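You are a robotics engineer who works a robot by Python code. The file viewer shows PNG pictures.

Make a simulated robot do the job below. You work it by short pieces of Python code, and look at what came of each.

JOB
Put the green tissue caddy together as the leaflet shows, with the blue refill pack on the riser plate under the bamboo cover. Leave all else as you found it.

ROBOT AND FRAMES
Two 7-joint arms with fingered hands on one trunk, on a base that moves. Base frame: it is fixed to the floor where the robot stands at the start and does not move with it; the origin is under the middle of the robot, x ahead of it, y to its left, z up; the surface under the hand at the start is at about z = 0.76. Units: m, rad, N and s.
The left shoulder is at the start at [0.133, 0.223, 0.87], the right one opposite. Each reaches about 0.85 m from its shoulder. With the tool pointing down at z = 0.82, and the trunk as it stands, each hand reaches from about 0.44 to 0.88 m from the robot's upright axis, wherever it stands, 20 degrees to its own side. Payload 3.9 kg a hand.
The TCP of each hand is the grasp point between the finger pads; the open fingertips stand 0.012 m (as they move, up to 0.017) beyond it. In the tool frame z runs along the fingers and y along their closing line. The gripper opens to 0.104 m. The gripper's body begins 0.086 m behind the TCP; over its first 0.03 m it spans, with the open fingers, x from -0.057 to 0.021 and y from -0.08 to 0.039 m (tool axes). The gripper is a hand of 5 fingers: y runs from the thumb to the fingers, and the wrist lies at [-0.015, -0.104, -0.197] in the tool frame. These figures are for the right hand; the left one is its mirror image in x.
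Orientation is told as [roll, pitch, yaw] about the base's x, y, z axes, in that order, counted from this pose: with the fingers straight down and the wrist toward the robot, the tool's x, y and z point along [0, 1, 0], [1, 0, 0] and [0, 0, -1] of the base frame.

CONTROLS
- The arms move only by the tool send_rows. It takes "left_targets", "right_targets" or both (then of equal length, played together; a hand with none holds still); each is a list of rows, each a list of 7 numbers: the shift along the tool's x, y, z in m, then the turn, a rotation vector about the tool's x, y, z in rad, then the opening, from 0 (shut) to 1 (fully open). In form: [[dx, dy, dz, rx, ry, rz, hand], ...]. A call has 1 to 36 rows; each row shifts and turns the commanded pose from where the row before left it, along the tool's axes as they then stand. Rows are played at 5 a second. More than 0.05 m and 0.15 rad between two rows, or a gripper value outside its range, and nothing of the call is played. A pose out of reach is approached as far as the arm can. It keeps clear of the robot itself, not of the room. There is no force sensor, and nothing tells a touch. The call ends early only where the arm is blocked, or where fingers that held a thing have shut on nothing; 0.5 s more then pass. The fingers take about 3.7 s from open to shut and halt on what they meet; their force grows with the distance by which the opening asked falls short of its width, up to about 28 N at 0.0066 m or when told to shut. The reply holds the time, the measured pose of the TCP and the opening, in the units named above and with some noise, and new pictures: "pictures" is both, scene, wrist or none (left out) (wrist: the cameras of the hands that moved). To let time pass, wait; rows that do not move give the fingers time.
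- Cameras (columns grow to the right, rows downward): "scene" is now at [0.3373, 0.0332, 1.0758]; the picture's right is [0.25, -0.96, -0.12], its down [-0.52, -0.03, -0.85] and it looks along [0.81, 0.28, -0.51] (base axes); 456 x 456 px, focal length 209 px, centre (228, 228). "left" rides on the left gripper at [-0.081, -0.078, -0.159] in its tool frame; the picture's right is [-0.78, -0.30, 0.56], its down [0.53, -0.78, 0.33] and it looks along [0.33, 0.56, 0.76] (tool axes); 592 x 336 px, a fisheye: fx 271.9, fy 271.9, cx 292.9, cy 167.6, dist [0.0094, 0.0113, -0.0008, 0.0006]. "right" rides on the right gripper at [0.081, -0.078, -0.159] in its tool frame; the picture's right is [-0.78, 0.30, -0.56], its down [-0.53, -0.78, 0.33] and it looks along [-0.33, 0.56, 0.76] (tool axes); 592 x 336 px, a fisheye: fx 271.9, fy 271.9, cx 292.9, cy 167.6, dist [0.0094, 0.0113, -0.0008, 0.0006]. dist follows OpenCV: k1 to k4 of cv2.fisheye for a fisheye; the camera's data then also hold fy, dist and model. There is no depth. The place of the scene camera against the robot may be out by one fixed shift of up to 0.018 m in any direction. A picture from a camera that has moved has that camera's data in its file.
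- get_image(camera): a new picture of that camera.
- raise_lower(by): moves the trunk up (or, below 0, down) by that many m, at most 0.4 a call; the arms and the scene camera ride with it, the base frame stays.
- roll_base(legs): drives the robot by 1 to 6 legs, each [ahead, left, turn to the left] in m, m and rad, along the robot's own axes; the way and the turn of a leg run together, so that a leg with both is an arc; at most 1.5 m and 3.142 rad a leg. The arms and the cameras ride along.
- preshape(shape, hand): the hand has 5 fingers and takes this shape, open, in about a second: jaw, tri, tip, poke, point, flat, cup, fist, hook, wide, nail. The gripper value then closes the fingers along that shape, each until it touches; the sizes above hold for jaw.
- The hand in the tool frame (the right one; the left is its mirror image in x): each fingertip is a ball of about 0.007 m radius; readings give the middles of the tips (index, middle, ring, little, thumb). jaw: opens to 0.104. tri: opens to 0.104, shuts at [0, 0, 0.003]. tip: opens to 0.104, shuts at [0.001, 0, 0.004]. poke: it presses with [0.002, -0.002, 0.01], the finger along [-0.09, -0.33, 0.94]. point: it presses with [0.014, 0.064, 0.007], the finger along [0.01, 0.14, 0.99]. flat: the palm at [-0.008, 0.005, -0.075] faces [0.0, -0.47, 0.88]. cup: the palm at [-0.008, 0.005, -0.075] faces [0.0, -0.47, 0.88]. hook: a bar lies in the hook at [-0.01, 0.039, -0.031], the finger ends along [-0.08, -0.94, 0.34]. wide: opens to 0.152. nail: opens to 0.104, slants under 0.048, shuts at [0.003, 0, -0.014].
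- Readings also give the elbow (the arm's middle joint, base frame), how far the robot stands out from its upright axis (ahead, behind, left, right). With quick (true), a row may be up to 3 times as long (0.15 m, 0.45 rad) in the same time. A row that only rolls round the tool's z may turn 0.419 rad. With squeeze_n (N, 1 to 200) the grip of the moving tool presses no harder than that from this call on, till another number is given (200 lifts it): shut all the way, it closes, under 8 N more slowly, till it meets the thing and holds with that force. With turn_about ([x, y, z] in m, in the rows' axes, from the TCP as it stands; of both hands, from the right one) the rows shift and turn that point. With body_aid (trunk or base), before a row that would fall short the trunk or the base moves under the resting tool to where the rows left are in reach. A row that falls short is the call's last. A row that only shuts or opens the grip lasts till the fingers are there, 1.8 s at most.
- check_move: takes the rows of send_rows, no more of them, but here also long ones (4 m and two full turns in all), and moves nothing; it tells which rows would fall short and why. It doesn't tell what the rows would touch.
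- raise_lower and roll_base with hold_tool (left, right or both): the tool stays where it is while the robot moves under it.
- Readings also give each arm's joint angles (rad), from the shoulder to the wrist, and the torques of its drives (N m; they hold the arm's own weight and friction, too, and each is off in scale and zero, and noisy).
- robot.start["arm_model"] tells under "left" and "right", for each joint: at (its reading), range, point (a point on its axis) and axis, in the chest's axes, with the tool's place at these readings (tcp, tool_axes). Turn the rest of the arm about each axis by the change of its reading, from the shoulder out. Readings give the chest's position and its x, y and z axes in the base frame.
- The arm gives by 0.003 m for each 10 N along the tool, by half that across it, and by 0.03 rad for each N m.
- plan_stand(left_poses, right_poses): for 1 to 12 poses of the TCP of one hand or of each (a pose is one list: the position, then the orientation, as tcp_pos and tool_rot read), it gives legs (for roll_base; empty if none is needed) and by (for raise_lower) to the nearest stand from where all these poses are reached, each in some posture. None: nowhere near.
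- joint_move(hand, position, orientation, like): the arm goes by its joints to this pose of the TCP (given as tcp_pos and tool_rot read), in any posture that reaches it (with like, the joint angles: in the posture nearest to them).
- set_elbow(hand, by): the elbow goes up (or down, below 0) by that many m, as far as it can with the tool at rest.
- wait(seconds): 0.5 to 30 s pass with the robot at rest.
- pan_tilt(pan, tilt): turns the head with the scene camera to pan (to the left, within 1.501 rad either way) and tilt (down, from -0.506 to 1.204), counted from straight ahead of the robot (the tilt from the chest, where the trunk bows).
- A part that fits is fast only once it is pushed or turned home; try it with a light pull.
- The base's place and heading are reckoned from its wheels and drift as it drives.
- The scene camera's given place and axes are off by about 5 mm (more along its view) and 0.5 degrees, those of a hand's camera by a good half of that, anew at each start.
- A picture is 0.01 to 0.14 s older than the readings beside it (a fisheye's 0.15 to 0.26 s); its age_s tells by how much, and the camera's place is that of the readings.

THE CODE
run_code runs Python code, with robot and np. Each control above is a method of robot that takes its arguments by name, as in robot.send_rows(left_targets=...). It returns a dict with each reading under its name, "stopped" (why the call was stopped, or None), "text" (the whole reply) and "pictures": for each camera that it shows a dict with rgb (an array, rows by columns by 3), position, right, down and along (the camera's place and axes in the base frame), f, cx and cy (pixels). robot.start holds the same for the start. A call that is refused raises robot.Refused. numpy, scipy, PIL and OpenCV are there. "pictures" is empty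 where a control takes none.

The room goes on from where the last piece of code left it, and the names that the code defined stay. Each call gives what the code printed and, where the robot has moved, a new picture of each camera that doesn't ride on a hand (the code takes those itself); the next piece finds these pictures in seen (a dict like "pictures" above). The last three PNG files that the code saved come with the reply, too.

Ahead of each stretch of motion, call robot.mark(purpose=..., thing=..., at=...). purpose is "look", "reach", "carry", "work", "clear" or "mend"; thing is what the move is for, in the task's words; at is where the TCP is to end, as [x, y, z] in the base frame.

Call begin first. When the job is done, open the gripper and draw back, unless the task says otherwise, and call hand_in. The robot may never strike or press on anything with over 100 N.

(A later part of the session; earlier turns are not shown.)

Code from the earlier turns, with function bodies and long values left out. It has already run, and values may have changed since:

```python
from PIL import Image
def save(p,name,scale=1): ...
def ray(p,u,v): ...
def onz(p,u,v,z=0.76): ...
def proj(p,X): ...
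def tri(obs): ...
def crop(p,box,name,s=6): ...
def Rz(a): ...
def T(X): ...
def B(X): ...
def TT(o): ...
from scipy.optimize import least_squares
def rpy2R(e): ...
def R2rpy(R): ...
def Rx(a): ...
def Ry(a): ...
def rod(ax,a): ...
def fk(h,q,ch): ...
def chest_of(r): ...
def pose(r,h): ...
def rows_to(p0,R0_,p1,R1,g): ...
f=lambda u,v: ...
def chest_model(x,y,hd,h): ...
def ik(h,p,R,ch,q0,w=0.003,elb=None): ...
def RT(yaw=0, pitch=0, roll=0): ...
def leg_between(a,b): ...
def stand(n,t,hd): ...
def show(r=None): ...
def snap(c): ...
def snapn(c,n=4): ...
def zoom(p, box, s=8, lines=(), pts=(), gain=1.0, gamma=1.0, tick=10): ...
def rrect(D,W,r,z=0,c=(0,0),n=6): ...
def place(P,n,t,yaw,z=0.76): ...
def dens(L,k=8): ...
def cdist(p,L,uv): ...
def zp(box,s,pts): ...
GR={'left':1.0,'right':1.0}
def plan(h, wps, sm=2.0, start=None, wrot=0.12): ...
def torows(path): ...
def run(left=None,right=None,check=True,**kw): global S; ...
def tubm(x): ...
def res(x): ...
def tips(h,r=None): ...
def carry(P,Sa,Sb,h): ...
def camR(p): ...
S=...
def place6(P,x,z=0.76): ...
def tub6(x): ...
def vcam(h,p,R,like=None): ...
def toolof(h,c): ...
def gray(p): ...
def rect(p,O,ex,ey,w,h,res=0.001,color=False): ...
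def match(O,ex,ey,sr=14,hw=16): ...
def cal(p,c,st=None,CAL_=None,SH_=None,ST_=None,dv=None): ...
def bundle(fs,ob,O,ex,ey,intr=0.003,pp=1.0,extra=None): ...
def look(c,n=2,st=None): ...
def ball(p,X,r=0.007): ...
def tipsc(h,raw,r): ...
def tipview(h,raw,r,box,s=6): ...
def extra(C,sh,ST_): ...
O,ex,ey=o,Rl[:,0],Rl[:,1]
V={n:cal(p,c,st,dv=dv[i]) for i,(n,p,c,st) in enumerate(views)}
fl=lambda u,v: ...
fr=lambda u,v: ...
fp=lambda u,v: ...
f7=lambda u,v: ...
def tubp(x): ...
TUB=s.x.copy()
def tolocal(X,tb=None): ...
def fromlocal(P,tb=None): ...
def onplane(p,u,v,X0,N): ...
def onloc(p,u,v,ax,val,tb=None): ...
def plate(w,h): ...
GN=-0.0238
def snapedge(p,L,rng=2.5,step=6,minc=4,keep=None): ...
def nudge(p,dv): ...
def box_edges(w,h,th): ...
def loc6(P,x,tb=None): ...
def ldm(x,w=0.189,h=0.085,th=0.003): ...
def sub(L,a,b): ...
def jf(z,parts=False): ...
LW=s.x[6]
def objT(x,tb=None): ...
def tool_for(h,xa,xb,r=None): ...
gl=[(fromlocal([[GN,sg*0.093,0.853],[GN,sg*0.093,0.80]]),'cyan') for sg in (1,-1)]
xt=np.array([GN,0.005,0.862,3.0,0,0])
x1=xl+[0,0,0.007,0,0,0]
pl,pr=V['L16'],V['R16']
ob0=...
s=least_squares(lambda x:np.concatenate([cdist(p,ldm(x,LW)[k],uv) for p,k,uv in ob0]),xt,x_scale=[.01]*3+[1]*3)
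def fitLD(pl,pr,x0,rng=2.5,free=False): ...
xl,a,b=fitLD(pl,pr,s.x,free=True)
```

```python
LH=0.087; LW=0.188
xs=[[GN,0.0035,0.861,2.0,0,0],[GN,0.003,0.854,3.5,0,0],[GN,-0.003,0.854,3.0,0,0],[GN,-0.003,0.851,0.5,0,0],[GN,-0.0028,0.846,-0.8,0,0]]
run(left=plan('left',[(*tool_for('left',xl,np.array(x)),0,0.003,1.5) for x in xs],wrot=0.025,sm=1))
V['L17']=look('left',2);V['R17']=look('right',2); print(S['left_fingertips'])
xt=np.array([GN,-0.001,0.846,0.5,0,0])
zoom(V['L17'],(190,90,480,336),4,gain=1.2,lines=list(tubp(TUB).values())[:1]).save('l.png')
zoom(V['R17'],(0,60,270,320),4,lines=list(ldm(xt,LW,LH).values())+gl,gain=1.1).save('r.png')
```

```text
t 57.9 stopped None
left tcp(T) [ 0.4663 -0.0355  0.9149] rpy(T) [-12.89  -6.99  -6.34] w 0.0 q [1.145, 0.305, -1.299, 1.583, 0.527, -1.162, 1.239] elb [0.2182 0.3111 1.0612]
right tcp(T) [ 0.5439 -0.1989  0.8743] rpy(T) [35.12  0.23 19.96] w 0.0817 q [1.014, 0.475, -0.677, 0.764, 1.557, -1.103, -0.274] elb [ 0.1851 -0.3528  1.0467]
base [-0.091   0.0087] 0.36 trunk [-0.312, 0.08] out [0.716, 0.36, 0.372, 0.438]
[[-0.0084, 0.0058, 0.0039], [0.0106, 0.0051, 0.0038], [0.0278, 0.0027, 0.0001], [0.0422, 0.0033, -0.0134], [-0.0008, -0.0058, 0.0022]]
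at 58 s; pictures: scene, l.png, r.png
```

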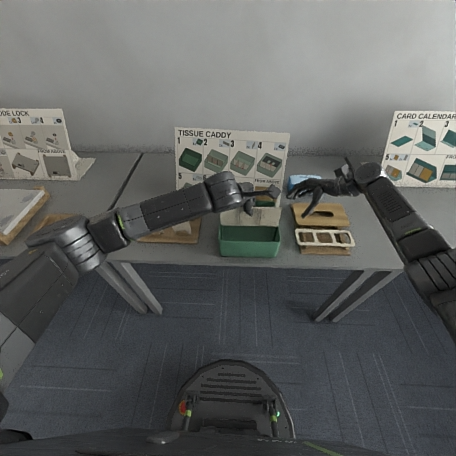

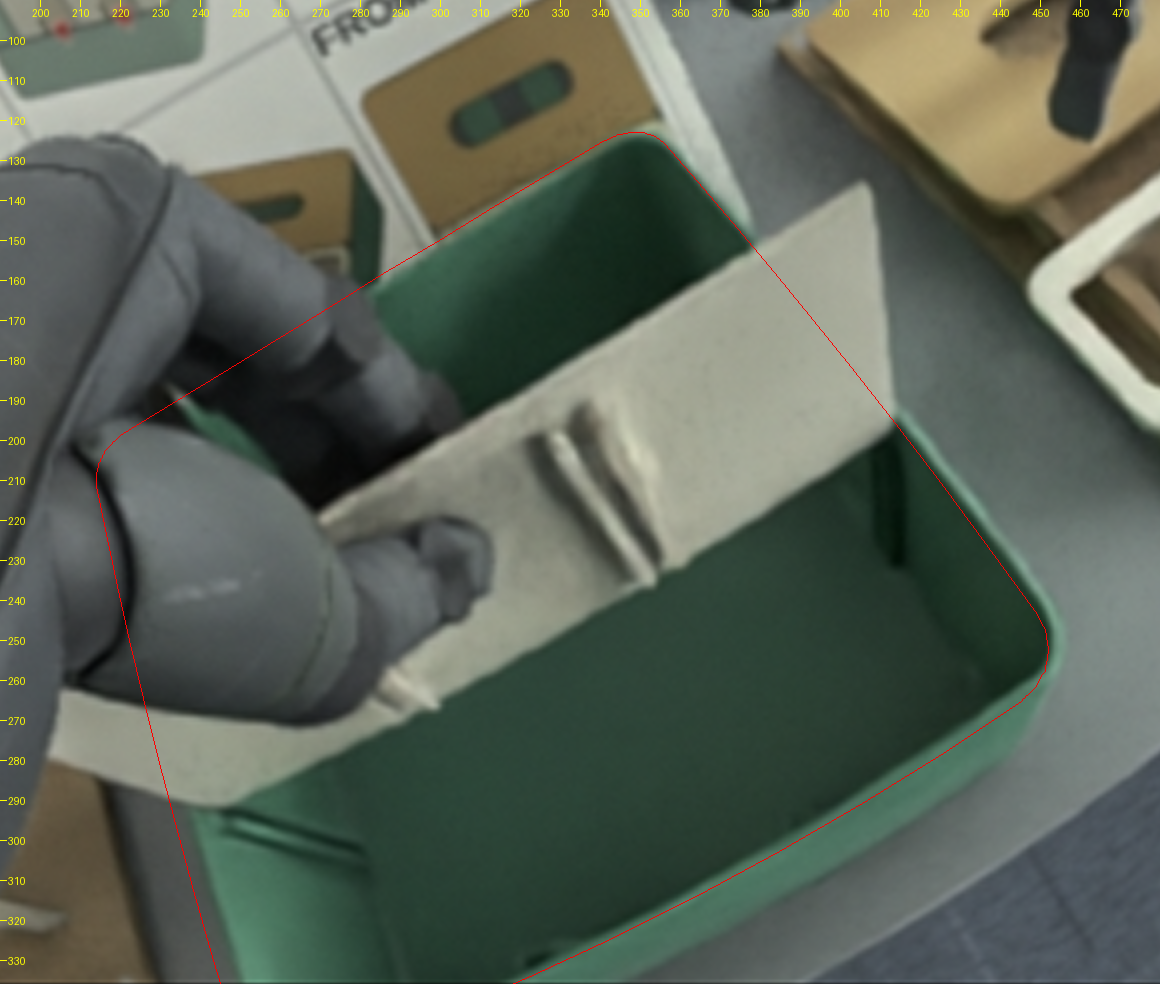

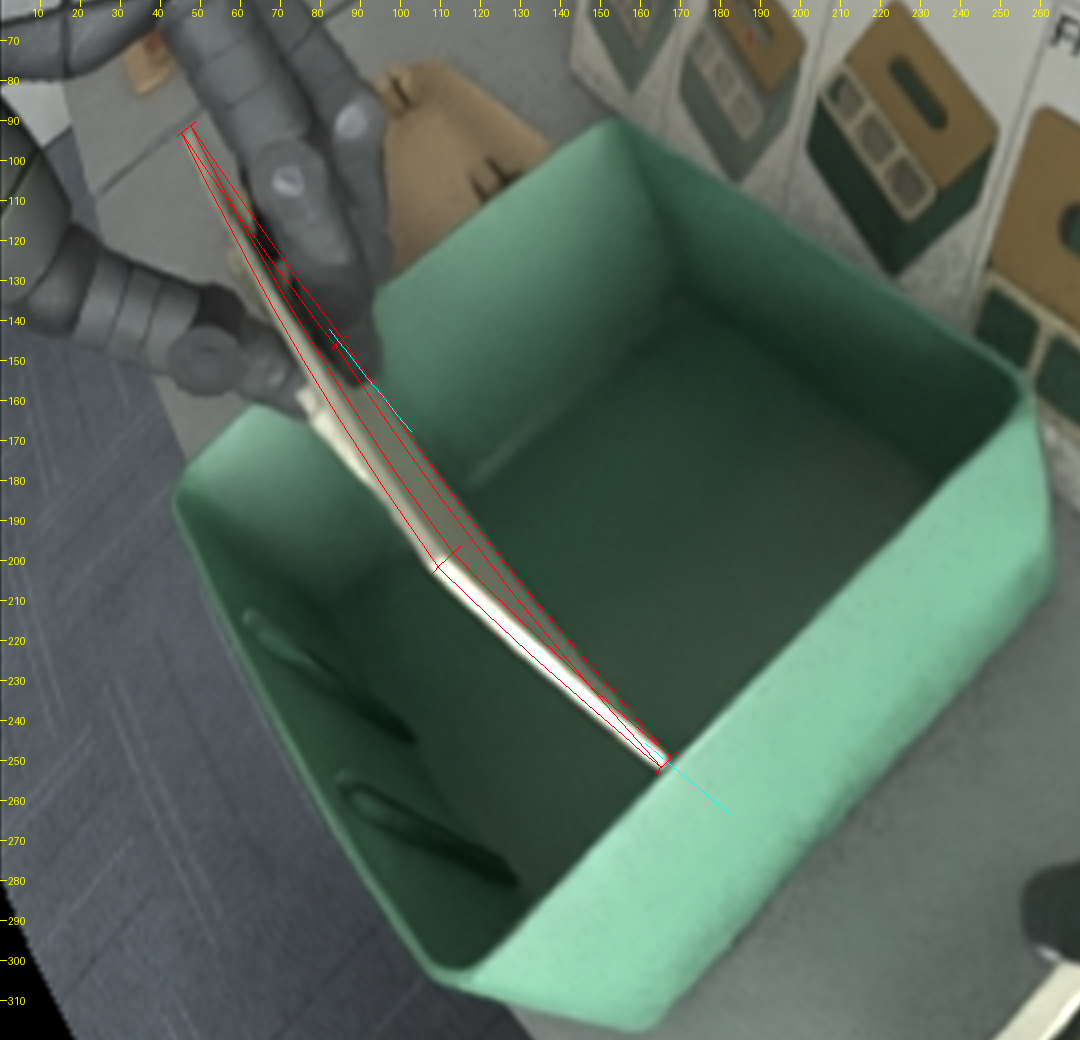

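```python
RN=np.array([-0.0003,0.0007,0.0015,0.0001,0.0017,-0.0022])   # steady residual of the right camera in this pose
def ldm(x,w=0.188,h=0.087,th=0.003): return {k:loc6(v,x) for k,v in box_edges(w,h,th).items()}
def fitTub(items,x0,rngs=(3,1.5)):
    x=np.array(x0,float)
    for rg in rngs:
        TM=tubp(np.r_[x,TUB[3:]]); o=[(p,k,snapedge(p,TM[k],rg,keep=kp)) for p,k,kp in items]; o=[e for e in o if len(e[2])]
        f=lambda x:[cdist(p,tubp(np.r_[x,TUB[3:]])[k],uv) for p,k,uv in o]
        x=least_squares(lambda x:np.concatenate(f(x)),x,x_scale=[.01,.01,1],loss='soft_l1',f_scale=.5).x
    print('tub',x,[(len(e),float(e.mean().round(2)),float(e.std().round(2))) for e in f(x)]); return x
pl,pr=V['L17'],V['R17'];S17=S
prn=nudge(pr,RN)
TUB[:3]=fitTub([(prn,'top',lambda u,v:(v<132 and u>99) or (v<180 and u<62)),(prn,'in',lambda u,v:v>168 and u>115 and not 155<u<175)],TUB[:3]+[0,-0.003,0])
xl,a,b=fitLD(pl,pr,np.array([GN,0,0.847,-1,0,0]),rng=3,free=True)
gl=[(fromlocal([[GN,sg*0.093,0.853],[GN,sg*0.093,0.80]]),'cyan') for sg in (1,-1)]
Image.fromarray(np.vstack([np.hstack([np.array(zoom(a,(220,270,280,330),10,gain=1.3,gamma=.8,lines=L)),np.array(zoom(a,(380,170,440,230),10,gain=1.3,gamma=.8,lines=L))]) for L in ([],list(ldm(xl,LW).values())+list(tubp(TUB).values())+gl)])).save('s.png')
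```

```text
tub [ 0.4902 -0.0367  0.5875] [(25, -0.02, 0.4), (27, -0.02, 0.3)]
[('fB', 22, 0.12, 0.19), ('fL', 6, 0.05, 0.32), ('bT', 21, -0.04, 0.15), ('fR', 9, 0.1, 0.1), ('fT', 5, 0.22, 0.46), ('fR', 12, 0.05, 0.12), ('bB', 15, -0.16, 0.24), ('BR', 3, -1.82, 0.09), ('TR', 4, 0.15, 0.06), ('top', 9, -0.13, 0.29), ('in', 36, -0.1, 0.23), ('top', 29, -0.05, 0.72), ('in', 24, 0.08, 0.35)]
pose [-0.0236  0.0001  0.8496 -0.6556 -0.3264 -0.9321] nudge [-0.0004 -0.0002  0.0019  0.0001 -0.0002  0.0001 -0.0007  0.0001  0.0026 -0.001   0.0006 -0.0001  0.     -0.      0.0036 -0.0006  0.0018]
corners [[-0.0221  0.0938  0.8485]
 [-0.0252 -0.0935  0.8507]
 [-0.0256 -0.0925  0.9374]
 [-0.0226  0.0948  0.9353]]
at 58 s; pictures: s.png
```

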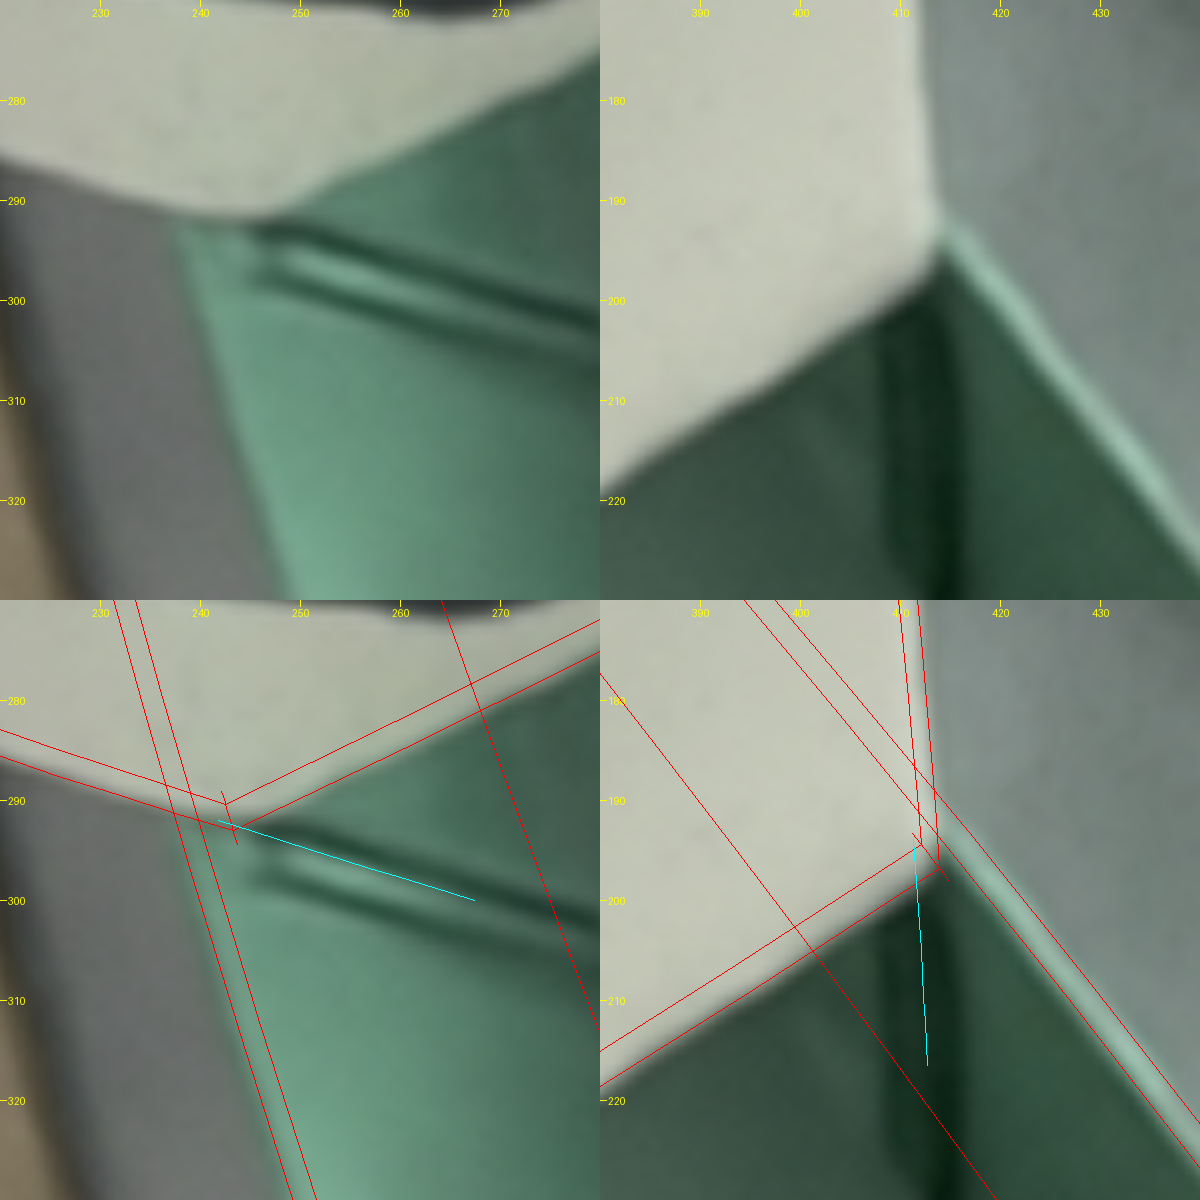

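```python
robot.mark(purpose='carry',thing='long divider',at=fromlocal([GN,0,0.832]).tolist())
xt=np.array([GN-.0003,0,0.829,0,0,0.1])
run(left=plan('left',[(*tool_for('left',xl,np.array([GN-.0003,0,0.8485,0,0,0.1])),0,0.003,1.5),(*tool_for('left',xl,xt),0,0.004)],wrot=0.025,sm=1))
V['L18']=look('left',2);V['R18']=look('right',1); print(S['left_fingertips'])
zoom(V['L18'],(190,90,480,336),4,gain=1.3,gamma=.9).save('l.png')
zoom(nudge(V['R18'],RN),(0,60,270,320),4,lines=list(ldm(xt,LW,LH).values())+gl+[tubp(TUB)['top']],gain=1.1).save('r.png')
```

```text
t 59.9 stopped None
left tcp(T) [ 0.4679 -0.0361  0.8938] rpy(T) [-12.66  -6.76  -5.48] w 0.0 q [1.112, 0.29, -1.311, 1.55, 0.485, -1.145, 1.258] elb [0.2152 0.3083 1.0523]
right tcp(T) [ 0.5439 -0.1992  0.8744] rpy(T) [35.12  0.23 19.96] w 0.0817 q [1.014, 0.475, -0.677, 0.764, 1.557, -1.103, -0.274] elb [ 0.1852 -0.3523  1.0469]
base [-0.091   0.0087] 0.36 trunk [-0.312, 0.08] out [0.716, 0.36, 0.366, 0.438]
[[-0.0048, 0.0058, 0.0042], [0.0106, 0.0051, 0.0038], [0.0278, 0.0027, 0.0001], [0.0422, 0.0033, -0.0134], [-0.0002, -0.0055, 0.002]]
at 60 s; pictures: scene, l.png, r.png
```

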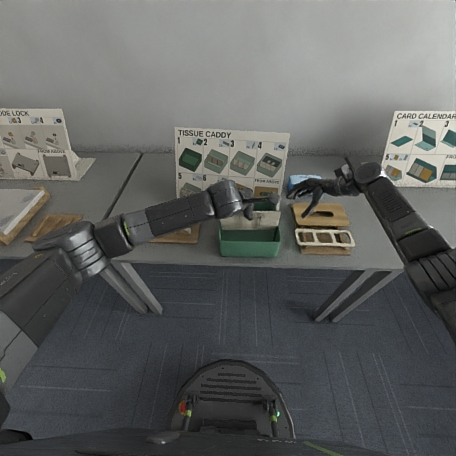

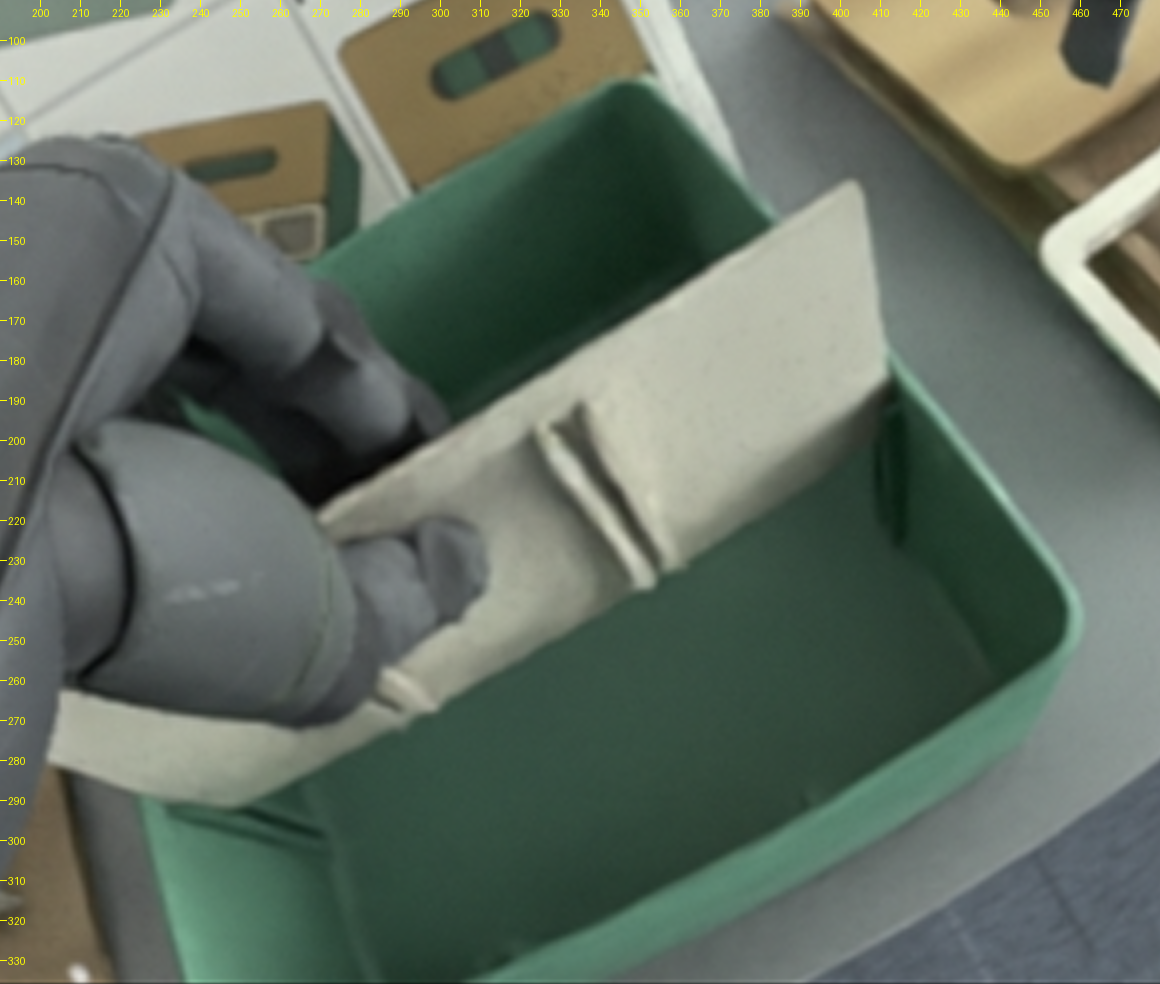

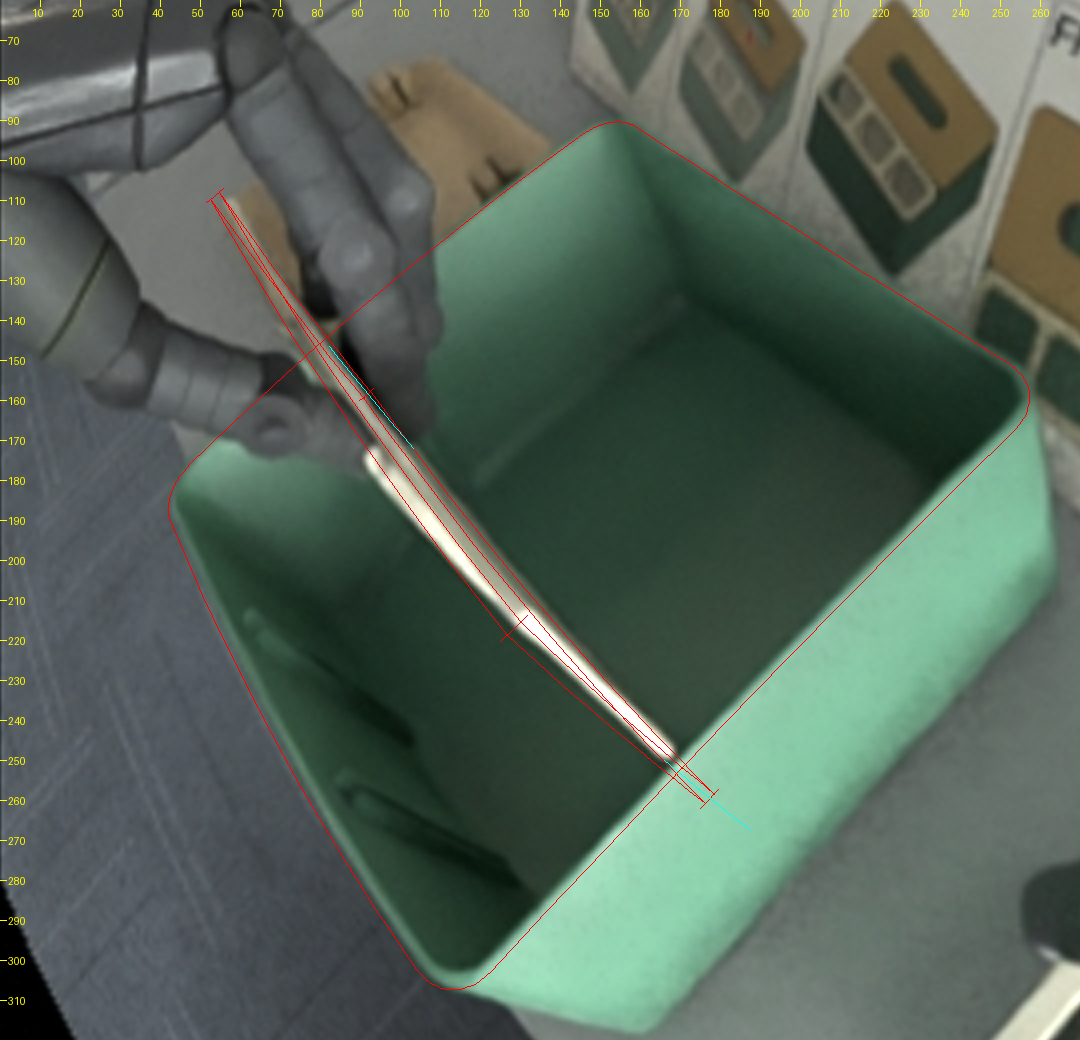

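```python
S18=S; p,R=pose(S,'left'); prn=nudge(V['R18'],RN)
th=[onplane(prn,u/4,60+v/4,p,R[:,0]) for u,v in [(360,473),(320,460),(262,458),(215,432),(160,408),(115,404),(70,378),(35,340),(0,270)]]
fi=[onplane(prn,u/4,60+v/4,p,R[:,0]) for u,v in [(430,440),(437,400),(442,330),(432,200),(400,140),(330,50),(310,10)]]
print('thumb tool',((np.array(th)-p)@R)[:,1:].round(3).tolist()); print('finger tool',((np.array(fi)-p)@R)[:,1:].round(3).tolist())
print((tolocal(np.array(th))-[0,0,0.066]).round(3).tolist())
```

```text
thumb tool [[-0.012, 0.01], [-0.016, 0.0], [-0.025, -0.01], [-0.028, -0.023], [-0.033, -0.035], [-0.039, -0.043], [-0.042, -0.054], [-0.041, -0.065], [-0.036, -0.08]]
finger tool [[0.005, 0.016], [0.013, 0.01], [0.025, -0.002], [0.041, -0.027], [0.043, -0.042], [0.043, -0.066], [0.044, -0.075]]
[[-0.033, -0.0, 0.817], [-0.038, 0.002, 0.826], [-0.048, 0.006, 0.835], [-0.052, 0.009, 0.846], [-0.058, 0.012, 0.858], [-0.065, 0.015, 0.865], [-0.069, 0.018, 0.876], [-0.069, 0.02, 0.886], [-0.065, 0.023, 0.901]]
at 60 s; pictures: none, as the robot has not moved
```

```python
p,R=pose(S,'left'); dn=B([-0.001,0,0])
run(left=plan('left',[(p+dn-[0,0,0.056],R,0,0.012),(p+dn-[0,0,0.069],R,0,0.004)],sm=1.5))
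print(S18['left_joint torques'],S['left_joint torques'],S['left_fingertips'])
V['L19']=look('left',2);V['R19']=look('right',2);S19=S
xt=np.array([GN,0,0.7635,0,0,0])
zoom(V['L19'],(150,60,480,336),3.5,gain=1.3,gamma=.9).save('l.png')
zoom(nudge(V['R19'],RN),(0,60,270,320),4,lines=[ldm(xt)['fT'],ldm(xt)['bT']],gain=1.1).save('r.png')
```

```text
t 62.0 stopped None
left tcp(T) [ 0.4648 -0.0362  0.8325] rpy(T) [-12.66  -7.05  -5.43] w 0.0 q [1.023, 0.269, -1.358, 1.449, 0.382, -1.019, 1.292] elb [0.198  0.3022 1.0273]
right tcp(T) [ 0.5424 -0.1994  0.8741] rpy(T) [35.07  0.06 19.73] w 0.0817 q [1.016, 0.471, -0.677, 0.757, 1.559, -1.103, -0.278] elb [ 0.1865 -0.3534  1.0458]
base [-0.091   0.0087] 0.36 trunk [-0.312, 0.08] out [0.715, 0.36, 0.36, 0.437]
[14.69, -1.48, 6.73, 3.0, -0.6, 0.72, -0.05] [9.59, -1.49, 3.09, 1.1, -0.02, 0.0, -0.17] [[-0.006, 0.0065, 0.0043], [0.0127, 0.0045, 0.0028], [0.0278, 0.0027, 0.0001], [0.0424, 0.003, -0.0123], [-0.0002, -0.0055, 0.002]]
at 62 s; pictures: scene, l.png, r.png
```

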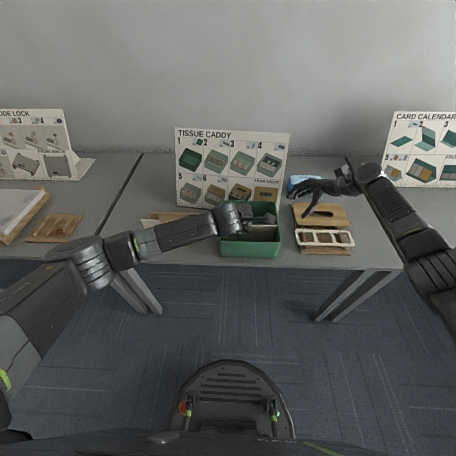

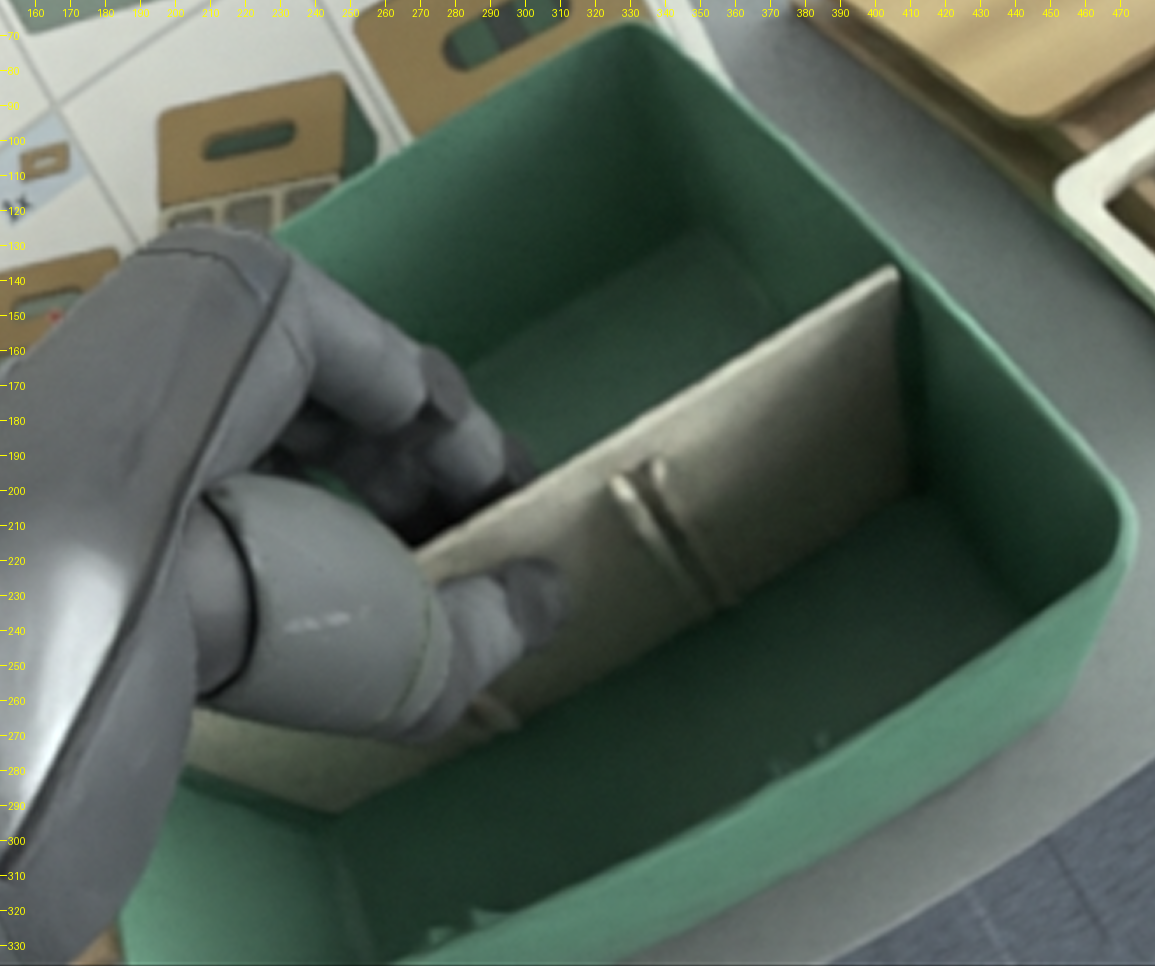

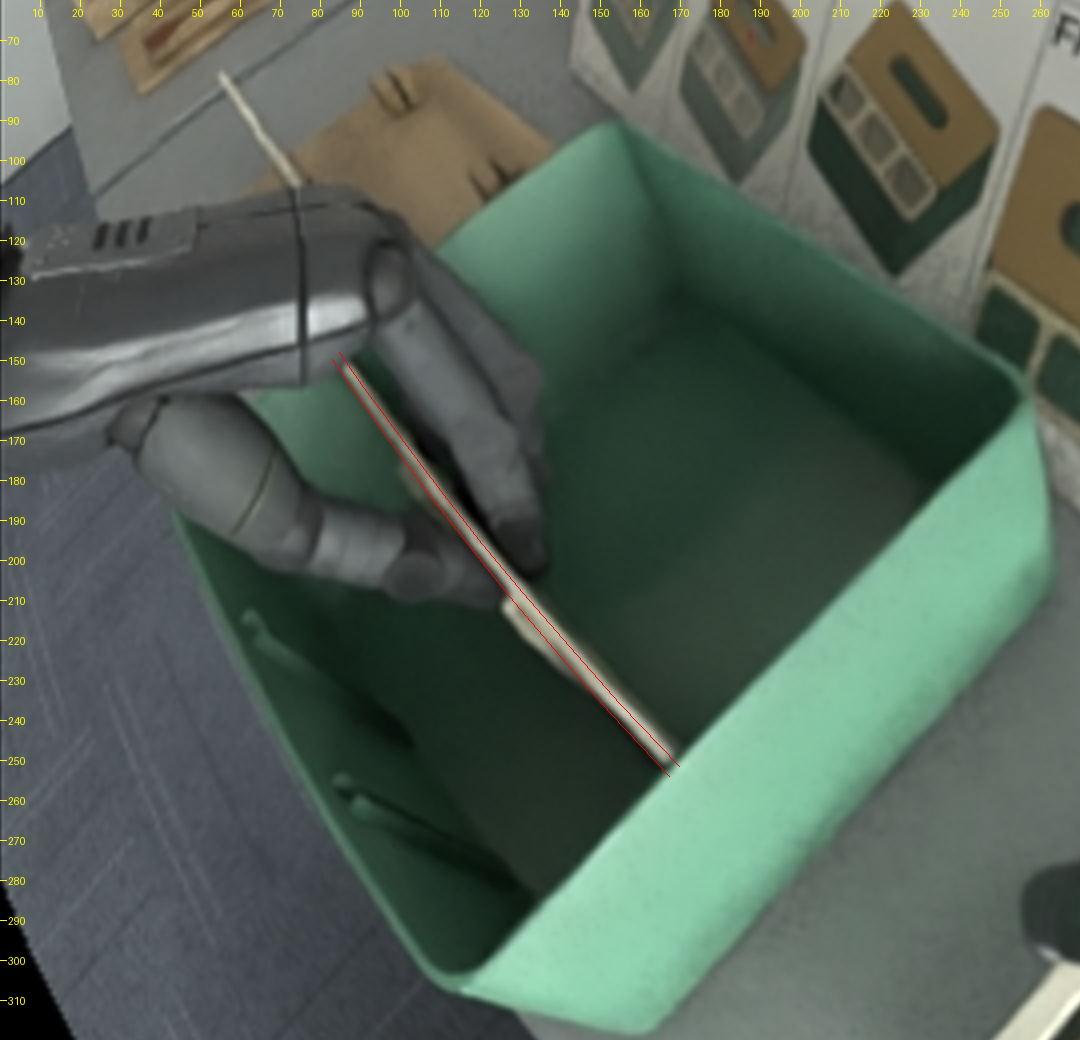

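```python
pl=V['L19']; TM=tubp(TUB)
def regcam(p,items,rngs=(3,1.5),sig=(.001,.002)):
    dv=np.zeros(6)
    for rg in rngs:
        o=[(L,snapedge(nudge(p,dv),L,rg,keep=kp)) for L,kp in items]; o=[e for e in o if len(e[1])]
        f=lambda dv:[cdist(nudge(p,dv),L,uv) for L,uv in o]
        dv=least_squares(lambda d:np.concatenate(f(d)+[d/np.repeat(sig,3)*.8]),dv,x_scale=.01,loss='soft_l1',f_scale=.5).x
    print('reg',dv,[(len(e),float(e.mean().round(2)),float(e.std().round(2))) for e in f(dv)]); return nudge(p,dv)
a=regcam(pl,[(TM['in'],lambda u,v:u>345 or (v>250 and u>300)),(TM['top'],lambda u,v:(235<u<325 and v<130) or (u<200 and v>322))],(2,1.2))
E=ldm(np.array([GN+.0005,0,0.765,0,0,0]))
o=[(k,snapedge(a,sub(E[k],*ab),3)) for k,ab in [('fB',(.03,.25)),('fB',(.4,.6)),('bT',(.5,.97))]]
s=least_squares(lambda x:np.concatenate([cdist(a,ldm(np.array([GN+.0005,0,x[0],x[1],0,0]),h=x[2])[k],uv) for k,uv in o]),[.765,0,.087],x_scale=[.01,1,.01]); print(s.x,s.fun.std())
print('floor by left wall',onloc(a,150+350/3.5,60+880/3.5,1,0.095),'rear',onloc(a,150+560/3.5,60+315/3.5,0,0.0924))
Image.fromarray(np.hstack([np.array(zoom(a,(380,110,440,210),9,gain=1.6,gamma=.8)),np.array(zoom(a,(190,236,270,336),9,gain=1.6,gamma=.9))])).save('s.png')
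im=rect(V['R0'],O+ex*0.21+ey*0.03,ex,ey,1050,650,0.0002,True); im2=rect(V['L11'],O+ex*0.0+ey*0.16,ex,ey,1050,650,0.0002,True)
Image.fromarray(np.clip(np.vstack([im,im2])*1.3,0,255).astype(np.uint8)).save('l.png')
```

```text
reg [ 0.0001  0.0019  0.0001  0.0003 -0.0011 -0.0012] [(61, 0.02, 0.3), (17, -0.01, 0.48)]
[ 0.766  -0.2881  0.0868] 0.16362634172295135
floor by left wall [-0.0438  0.095   0.7607] rear [ 0.0924 -0.0341  0.7671]
at 62 s; pictures: s.png, l.png
```

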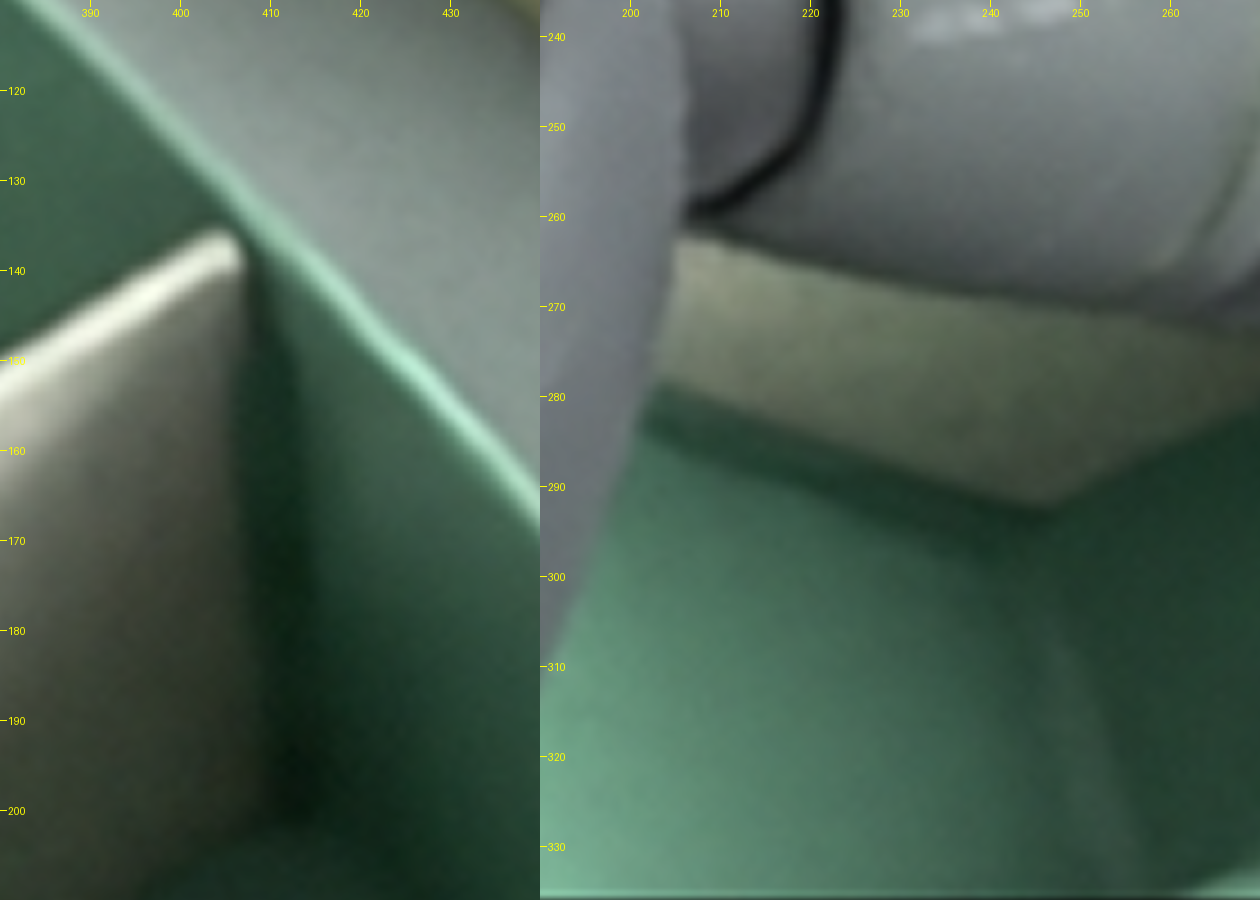

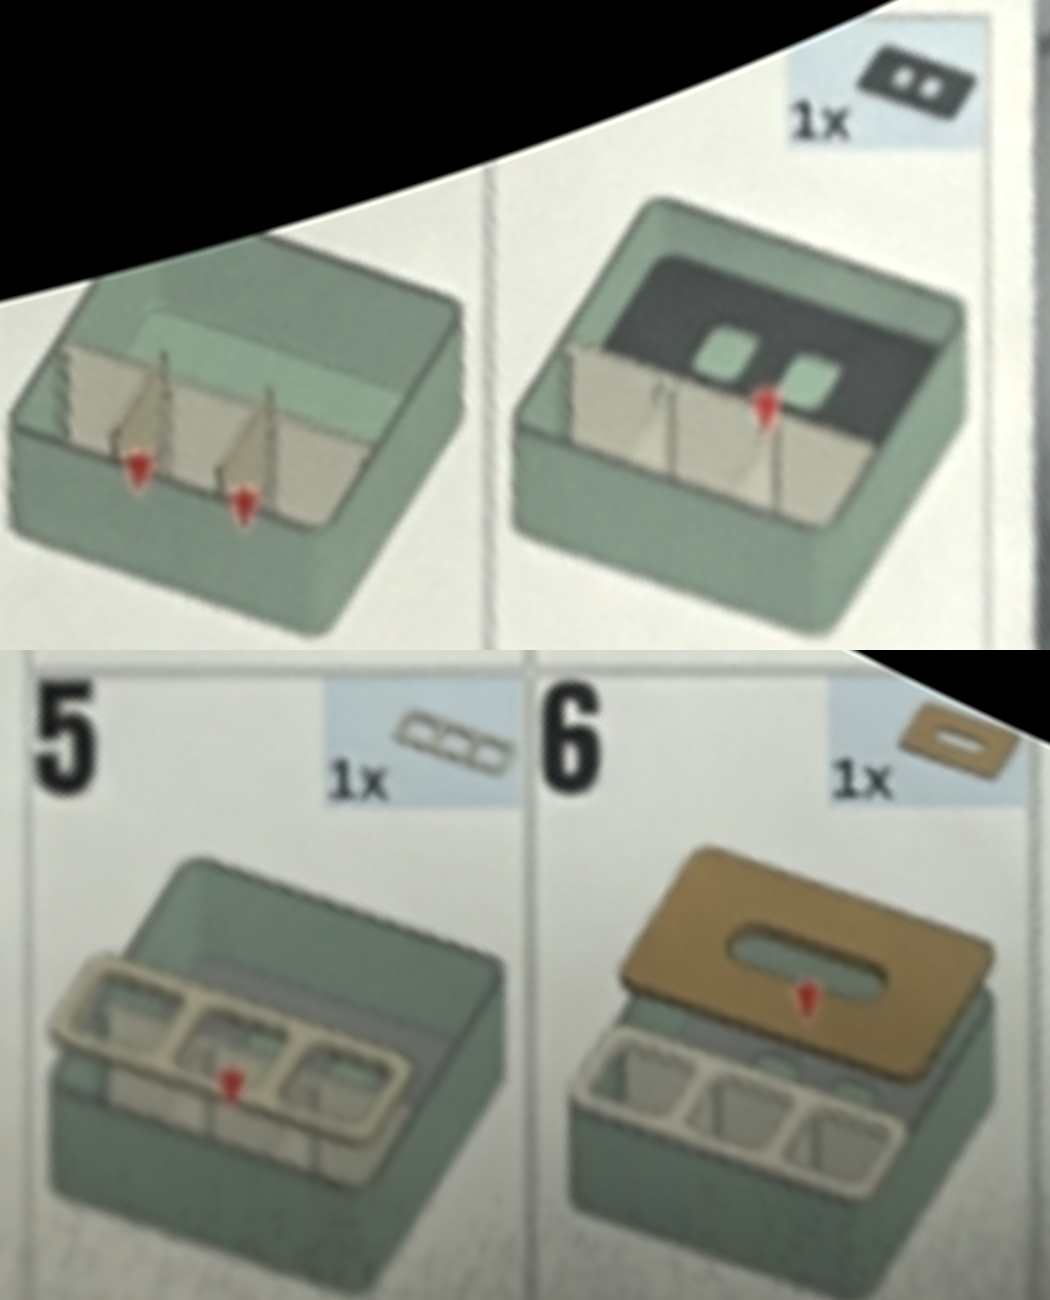

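```python
robot.mark(purpose='clear',thing='long divider',at=B([0.47,0.0,0.915]).tolist())
p,R=pose(S,'left')
run(left=plan('left',[(p,R,0.22,1),(p+[0,0,0.05],R,0.3,0.025),(B([0.475,0.0,0.918]),RT(0,0,0),0.4,0.03)],sm=1.5))
V['L20']=look('left',3);V['R20']=look('right',2);S20=S
robot.mark(purpose='reach',thing='first short divider',at=B([0.4863,0.2027,0.83]).tolist())
r=robot.preshape(shape='tri',hand='left'); S={**S,**r}; show(); print(S['left_fingertips'])
zoom(V['L20'],(230,60,500,336),4,gain=1.3,gamma=.9).save('l.png')
zoom(look('right',1),(0,0,270,320),3.5,gain=1.1).save('r.png')
```

```text
t 65.8 stopped None
left tcp(T) [ 0.4762 -0.0004  0.9106] rpy(T) [ 0.17  0.46 -0.1 ] w 0.0399 q [1.232, 0.218, -1.33, 1.435, 0.609, -1.412, 1.171] elb [0.2327 0.2841 1.085 ]
right tcp(T) [ 0.5443 -0.1977  0.8741] rpy(T) [35.12  0.23 19.84] w 0.0817 q [1.014, 0.473, -0.677, 0.761, 1.559, -1.103, -0.276] elb [ 0.1831 -0.3557  1.0482]
base [-0.091   0.0087] 0.36 trunk [-0.312, 0.08] out [0.716, 0.359, 0.344, 0.438]
t 66.7 stopped None
left tcp(T) [ 0.4765 -0.      0.911 ] rpy(T) [ 0.17  0.46 -0.1 ] w 0.1026 q [1.232, 0.22, -1.33, 1.436, 0.609, -1.412, 1.171] elb [0.2323 0.2828 1.0892]
right tcp(T) [ 0.5442 -0.198   0.874 ] rpy(T) [35.18  0.17 19.9 ] w 0.0817 q [1.014, 0.475, -0.677, 0.761, 1.559, -1.103, -0.278] elb [ 0.1831 -0.3557  1.0482]
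base [-0.091   0.0087] 0.36 trunk [-0.312, 0.08] out [0.716, 0.359, 0.344, 0.438]
[[-0.0098, 0.0573, 0.0028], [0.0092, 0.0585, 0.0045], [0.0268, -0.0073, -0.0515], [0.0367, -0.0082, -0.0566], [0.0004, -0.0586, 0.0019]]
at 67 s; pictures: scene, l.png, r.png
```

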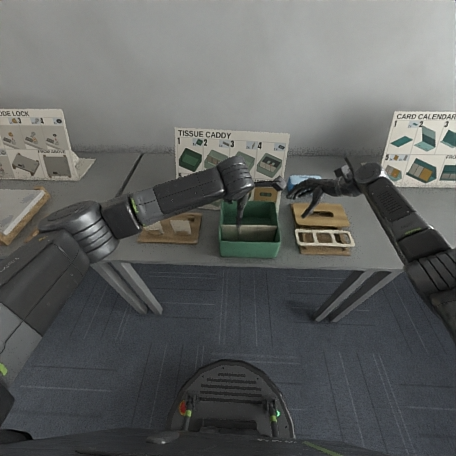

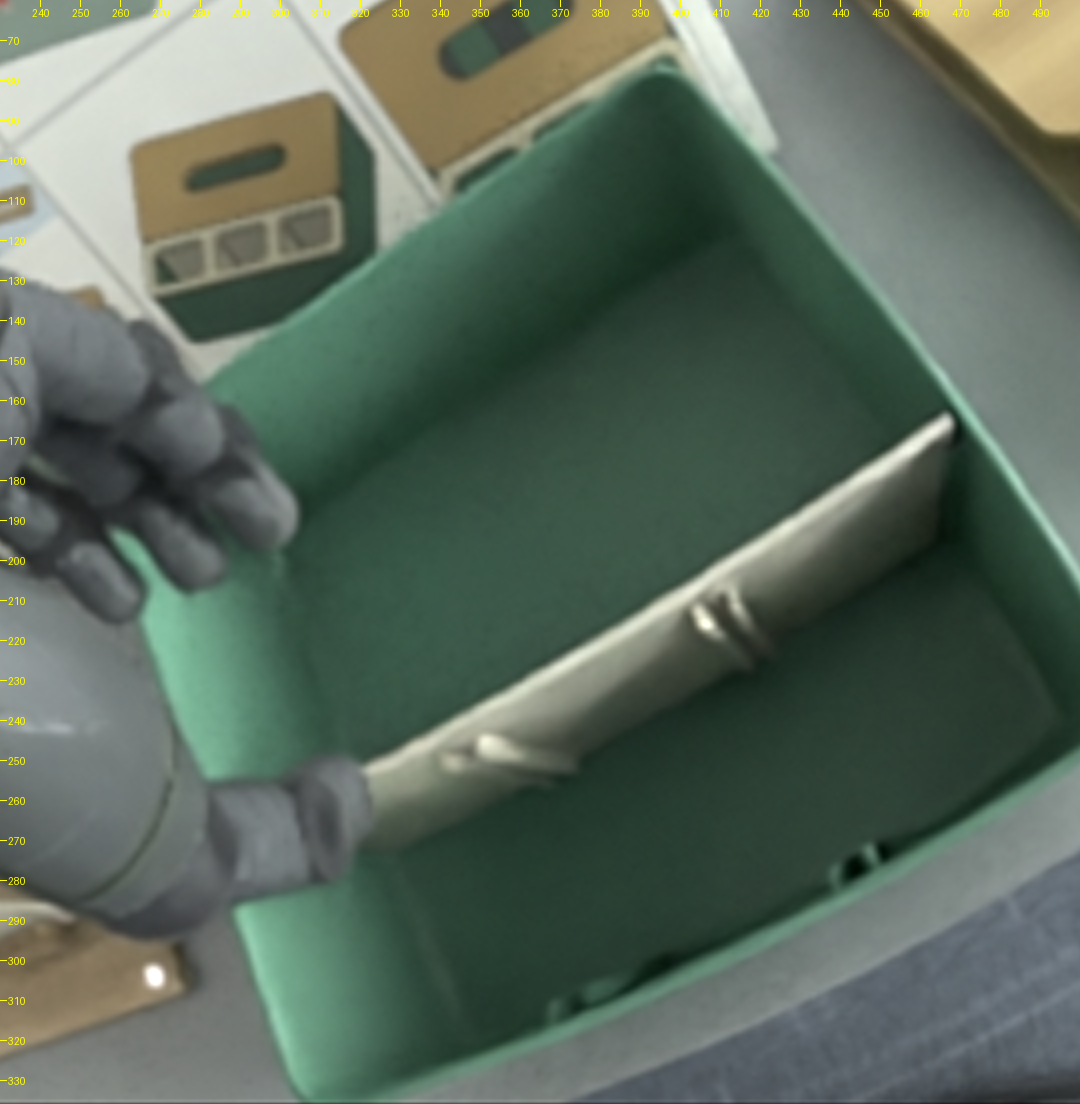

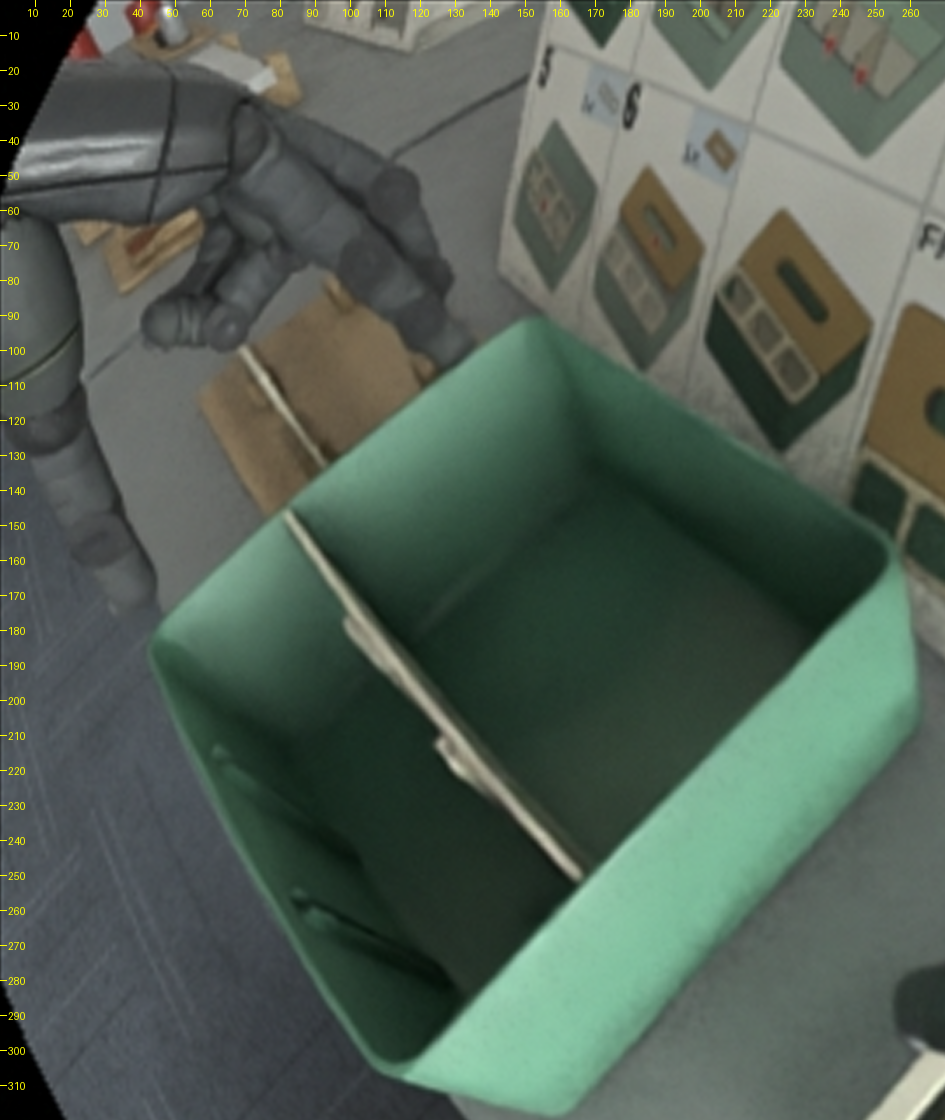

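```python
GR['left']=1.0
run(left=plan('left',[(B([0.485,0.17,0.905]),RT(),0.55,0.03),(B([0.4863,0.2027,0.872]),RT(),0.35,0.02)]))
V['L21']=look('left',3);S21=S;print(S['left_fingertips'])
pl=V['L20'];prn=nudge(V['R20'],RN)
TUB[:3]=fitTub([(prn,'top',lambda u,v:(v<132 and u>99) or (v<180 and u<78)),(prn,'in',lambda u,v:v>168 and u>115 and not 155<u<175),(pl,'top',lambda u,v:(u<305 and v>215) or (v<155 and 285<u<335) or (u>425 and v<200) or (u>320 and v>250))],TUB[:3])
TM=tubp(TUB); a=regcam(pl,[(TM['top'],lambda u,v:(u<305 and v>215) or (v<155 and 285<u<335) or (u>425 and v<200) or (u>320 and v>250))],(2,1.5))
f=lambda u,v:(a,230+u/4,60+v/4)
for n,uv in dict(lL=(450,763),lR=(488,745),rL=(702,618),rR=(732,598),fRl=(838,875),fRr=(872,855),fLl=(556,1010),fLr=(590,992)).items(): print(n,onloc(*f(*uv),2,0.845),onloc(*f(*uv),2,0.838))
E=ldm(np.array([GN,0,0.766,0,0,0])); print([onloc(a,*uv,2,0.8528).round(4).tolist() for uv in snapedge(a,sub(E['bT'],.35,.95),3,step=25)])
SD=[place(plate(0.065,0.073),0.4863,t,0,0.769) for t in (0.2027,0.3093)]
zoom(V['L21'],(200,120,420,336),5,lines=SD,gain=1.2).save('l.png')
```

```text
t 70.5 stopped None
left tcp(T) [0.4854 0.2028 0.872 ] rpy(T) [ 0.17 -0.29 -0.1 ] w 0.0351 q [1.122, 0.709, -1.278, 1.597, 0.696, -1.141, 0.958] elb [0.1619 0.4344 1.0829]
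right tcp(T) [ 0.5442 -0.1972  0.8742] rpy(T) [35.01  0.17 19.96] w 0.0817 q [1.014, 0.475, -0.677, 0.763, 1.557, -1.103, -0.274] elb [ 0.1836 -0.3539  1.0504]
base [-0.091   0.0087] 0.36 trunk [-0.312, 0.08] out [0.716, 0.36, 0.497, 0.438]
[[-0.0078, 0.0254, 0.0047], [0.0097, 0.0249, 0.0038], [0.0247, -0.0071, -0.0551], [0.0359, -0.0078, -0.0609], [0.0, -0.0265, 0.0032]]
tub [ 0.4919 -0.0373  0.6245] [(27, -0.04, 0.41), (27, 0.27, 0.24), (62, -0.14, 0.39)]
reg [-0.     -0.0003  0.0006  0.0001 -0.0005 -0.    ] [(59, -0.03, 0.31)]
lL [-0.0318  0.0368  0.845 ] [-0.03    0.0393  0.838 ]
lR [-0.0323  0.027   0.845 ] [-0.0305  0.0292  0.838 ]
rL [-0.0314 -0.0273  0.845 ] [-0.0295 -0.0267  0.838 ]
rR [-0.0311 -0.0348  0.845 ] [-0.0292 -0.0345  0.838 ]
fRl [-0.0918 -0.028   0.845 ] [-0.0918 -0.0274  0.838 ]
fRr [-0.0916 -0.0356  0.845 ] [-0.0916 -0.0353  0.838 ]
fLl [-0.0918  0.036   0.845 ] [-0.0918  0.0385  0.838 ]
fLr [-0.0911  0.0277  0.845 ] [-0.0911  0.03    0.838 ]
[]
at 70 s; pictures: scene, l.png
```

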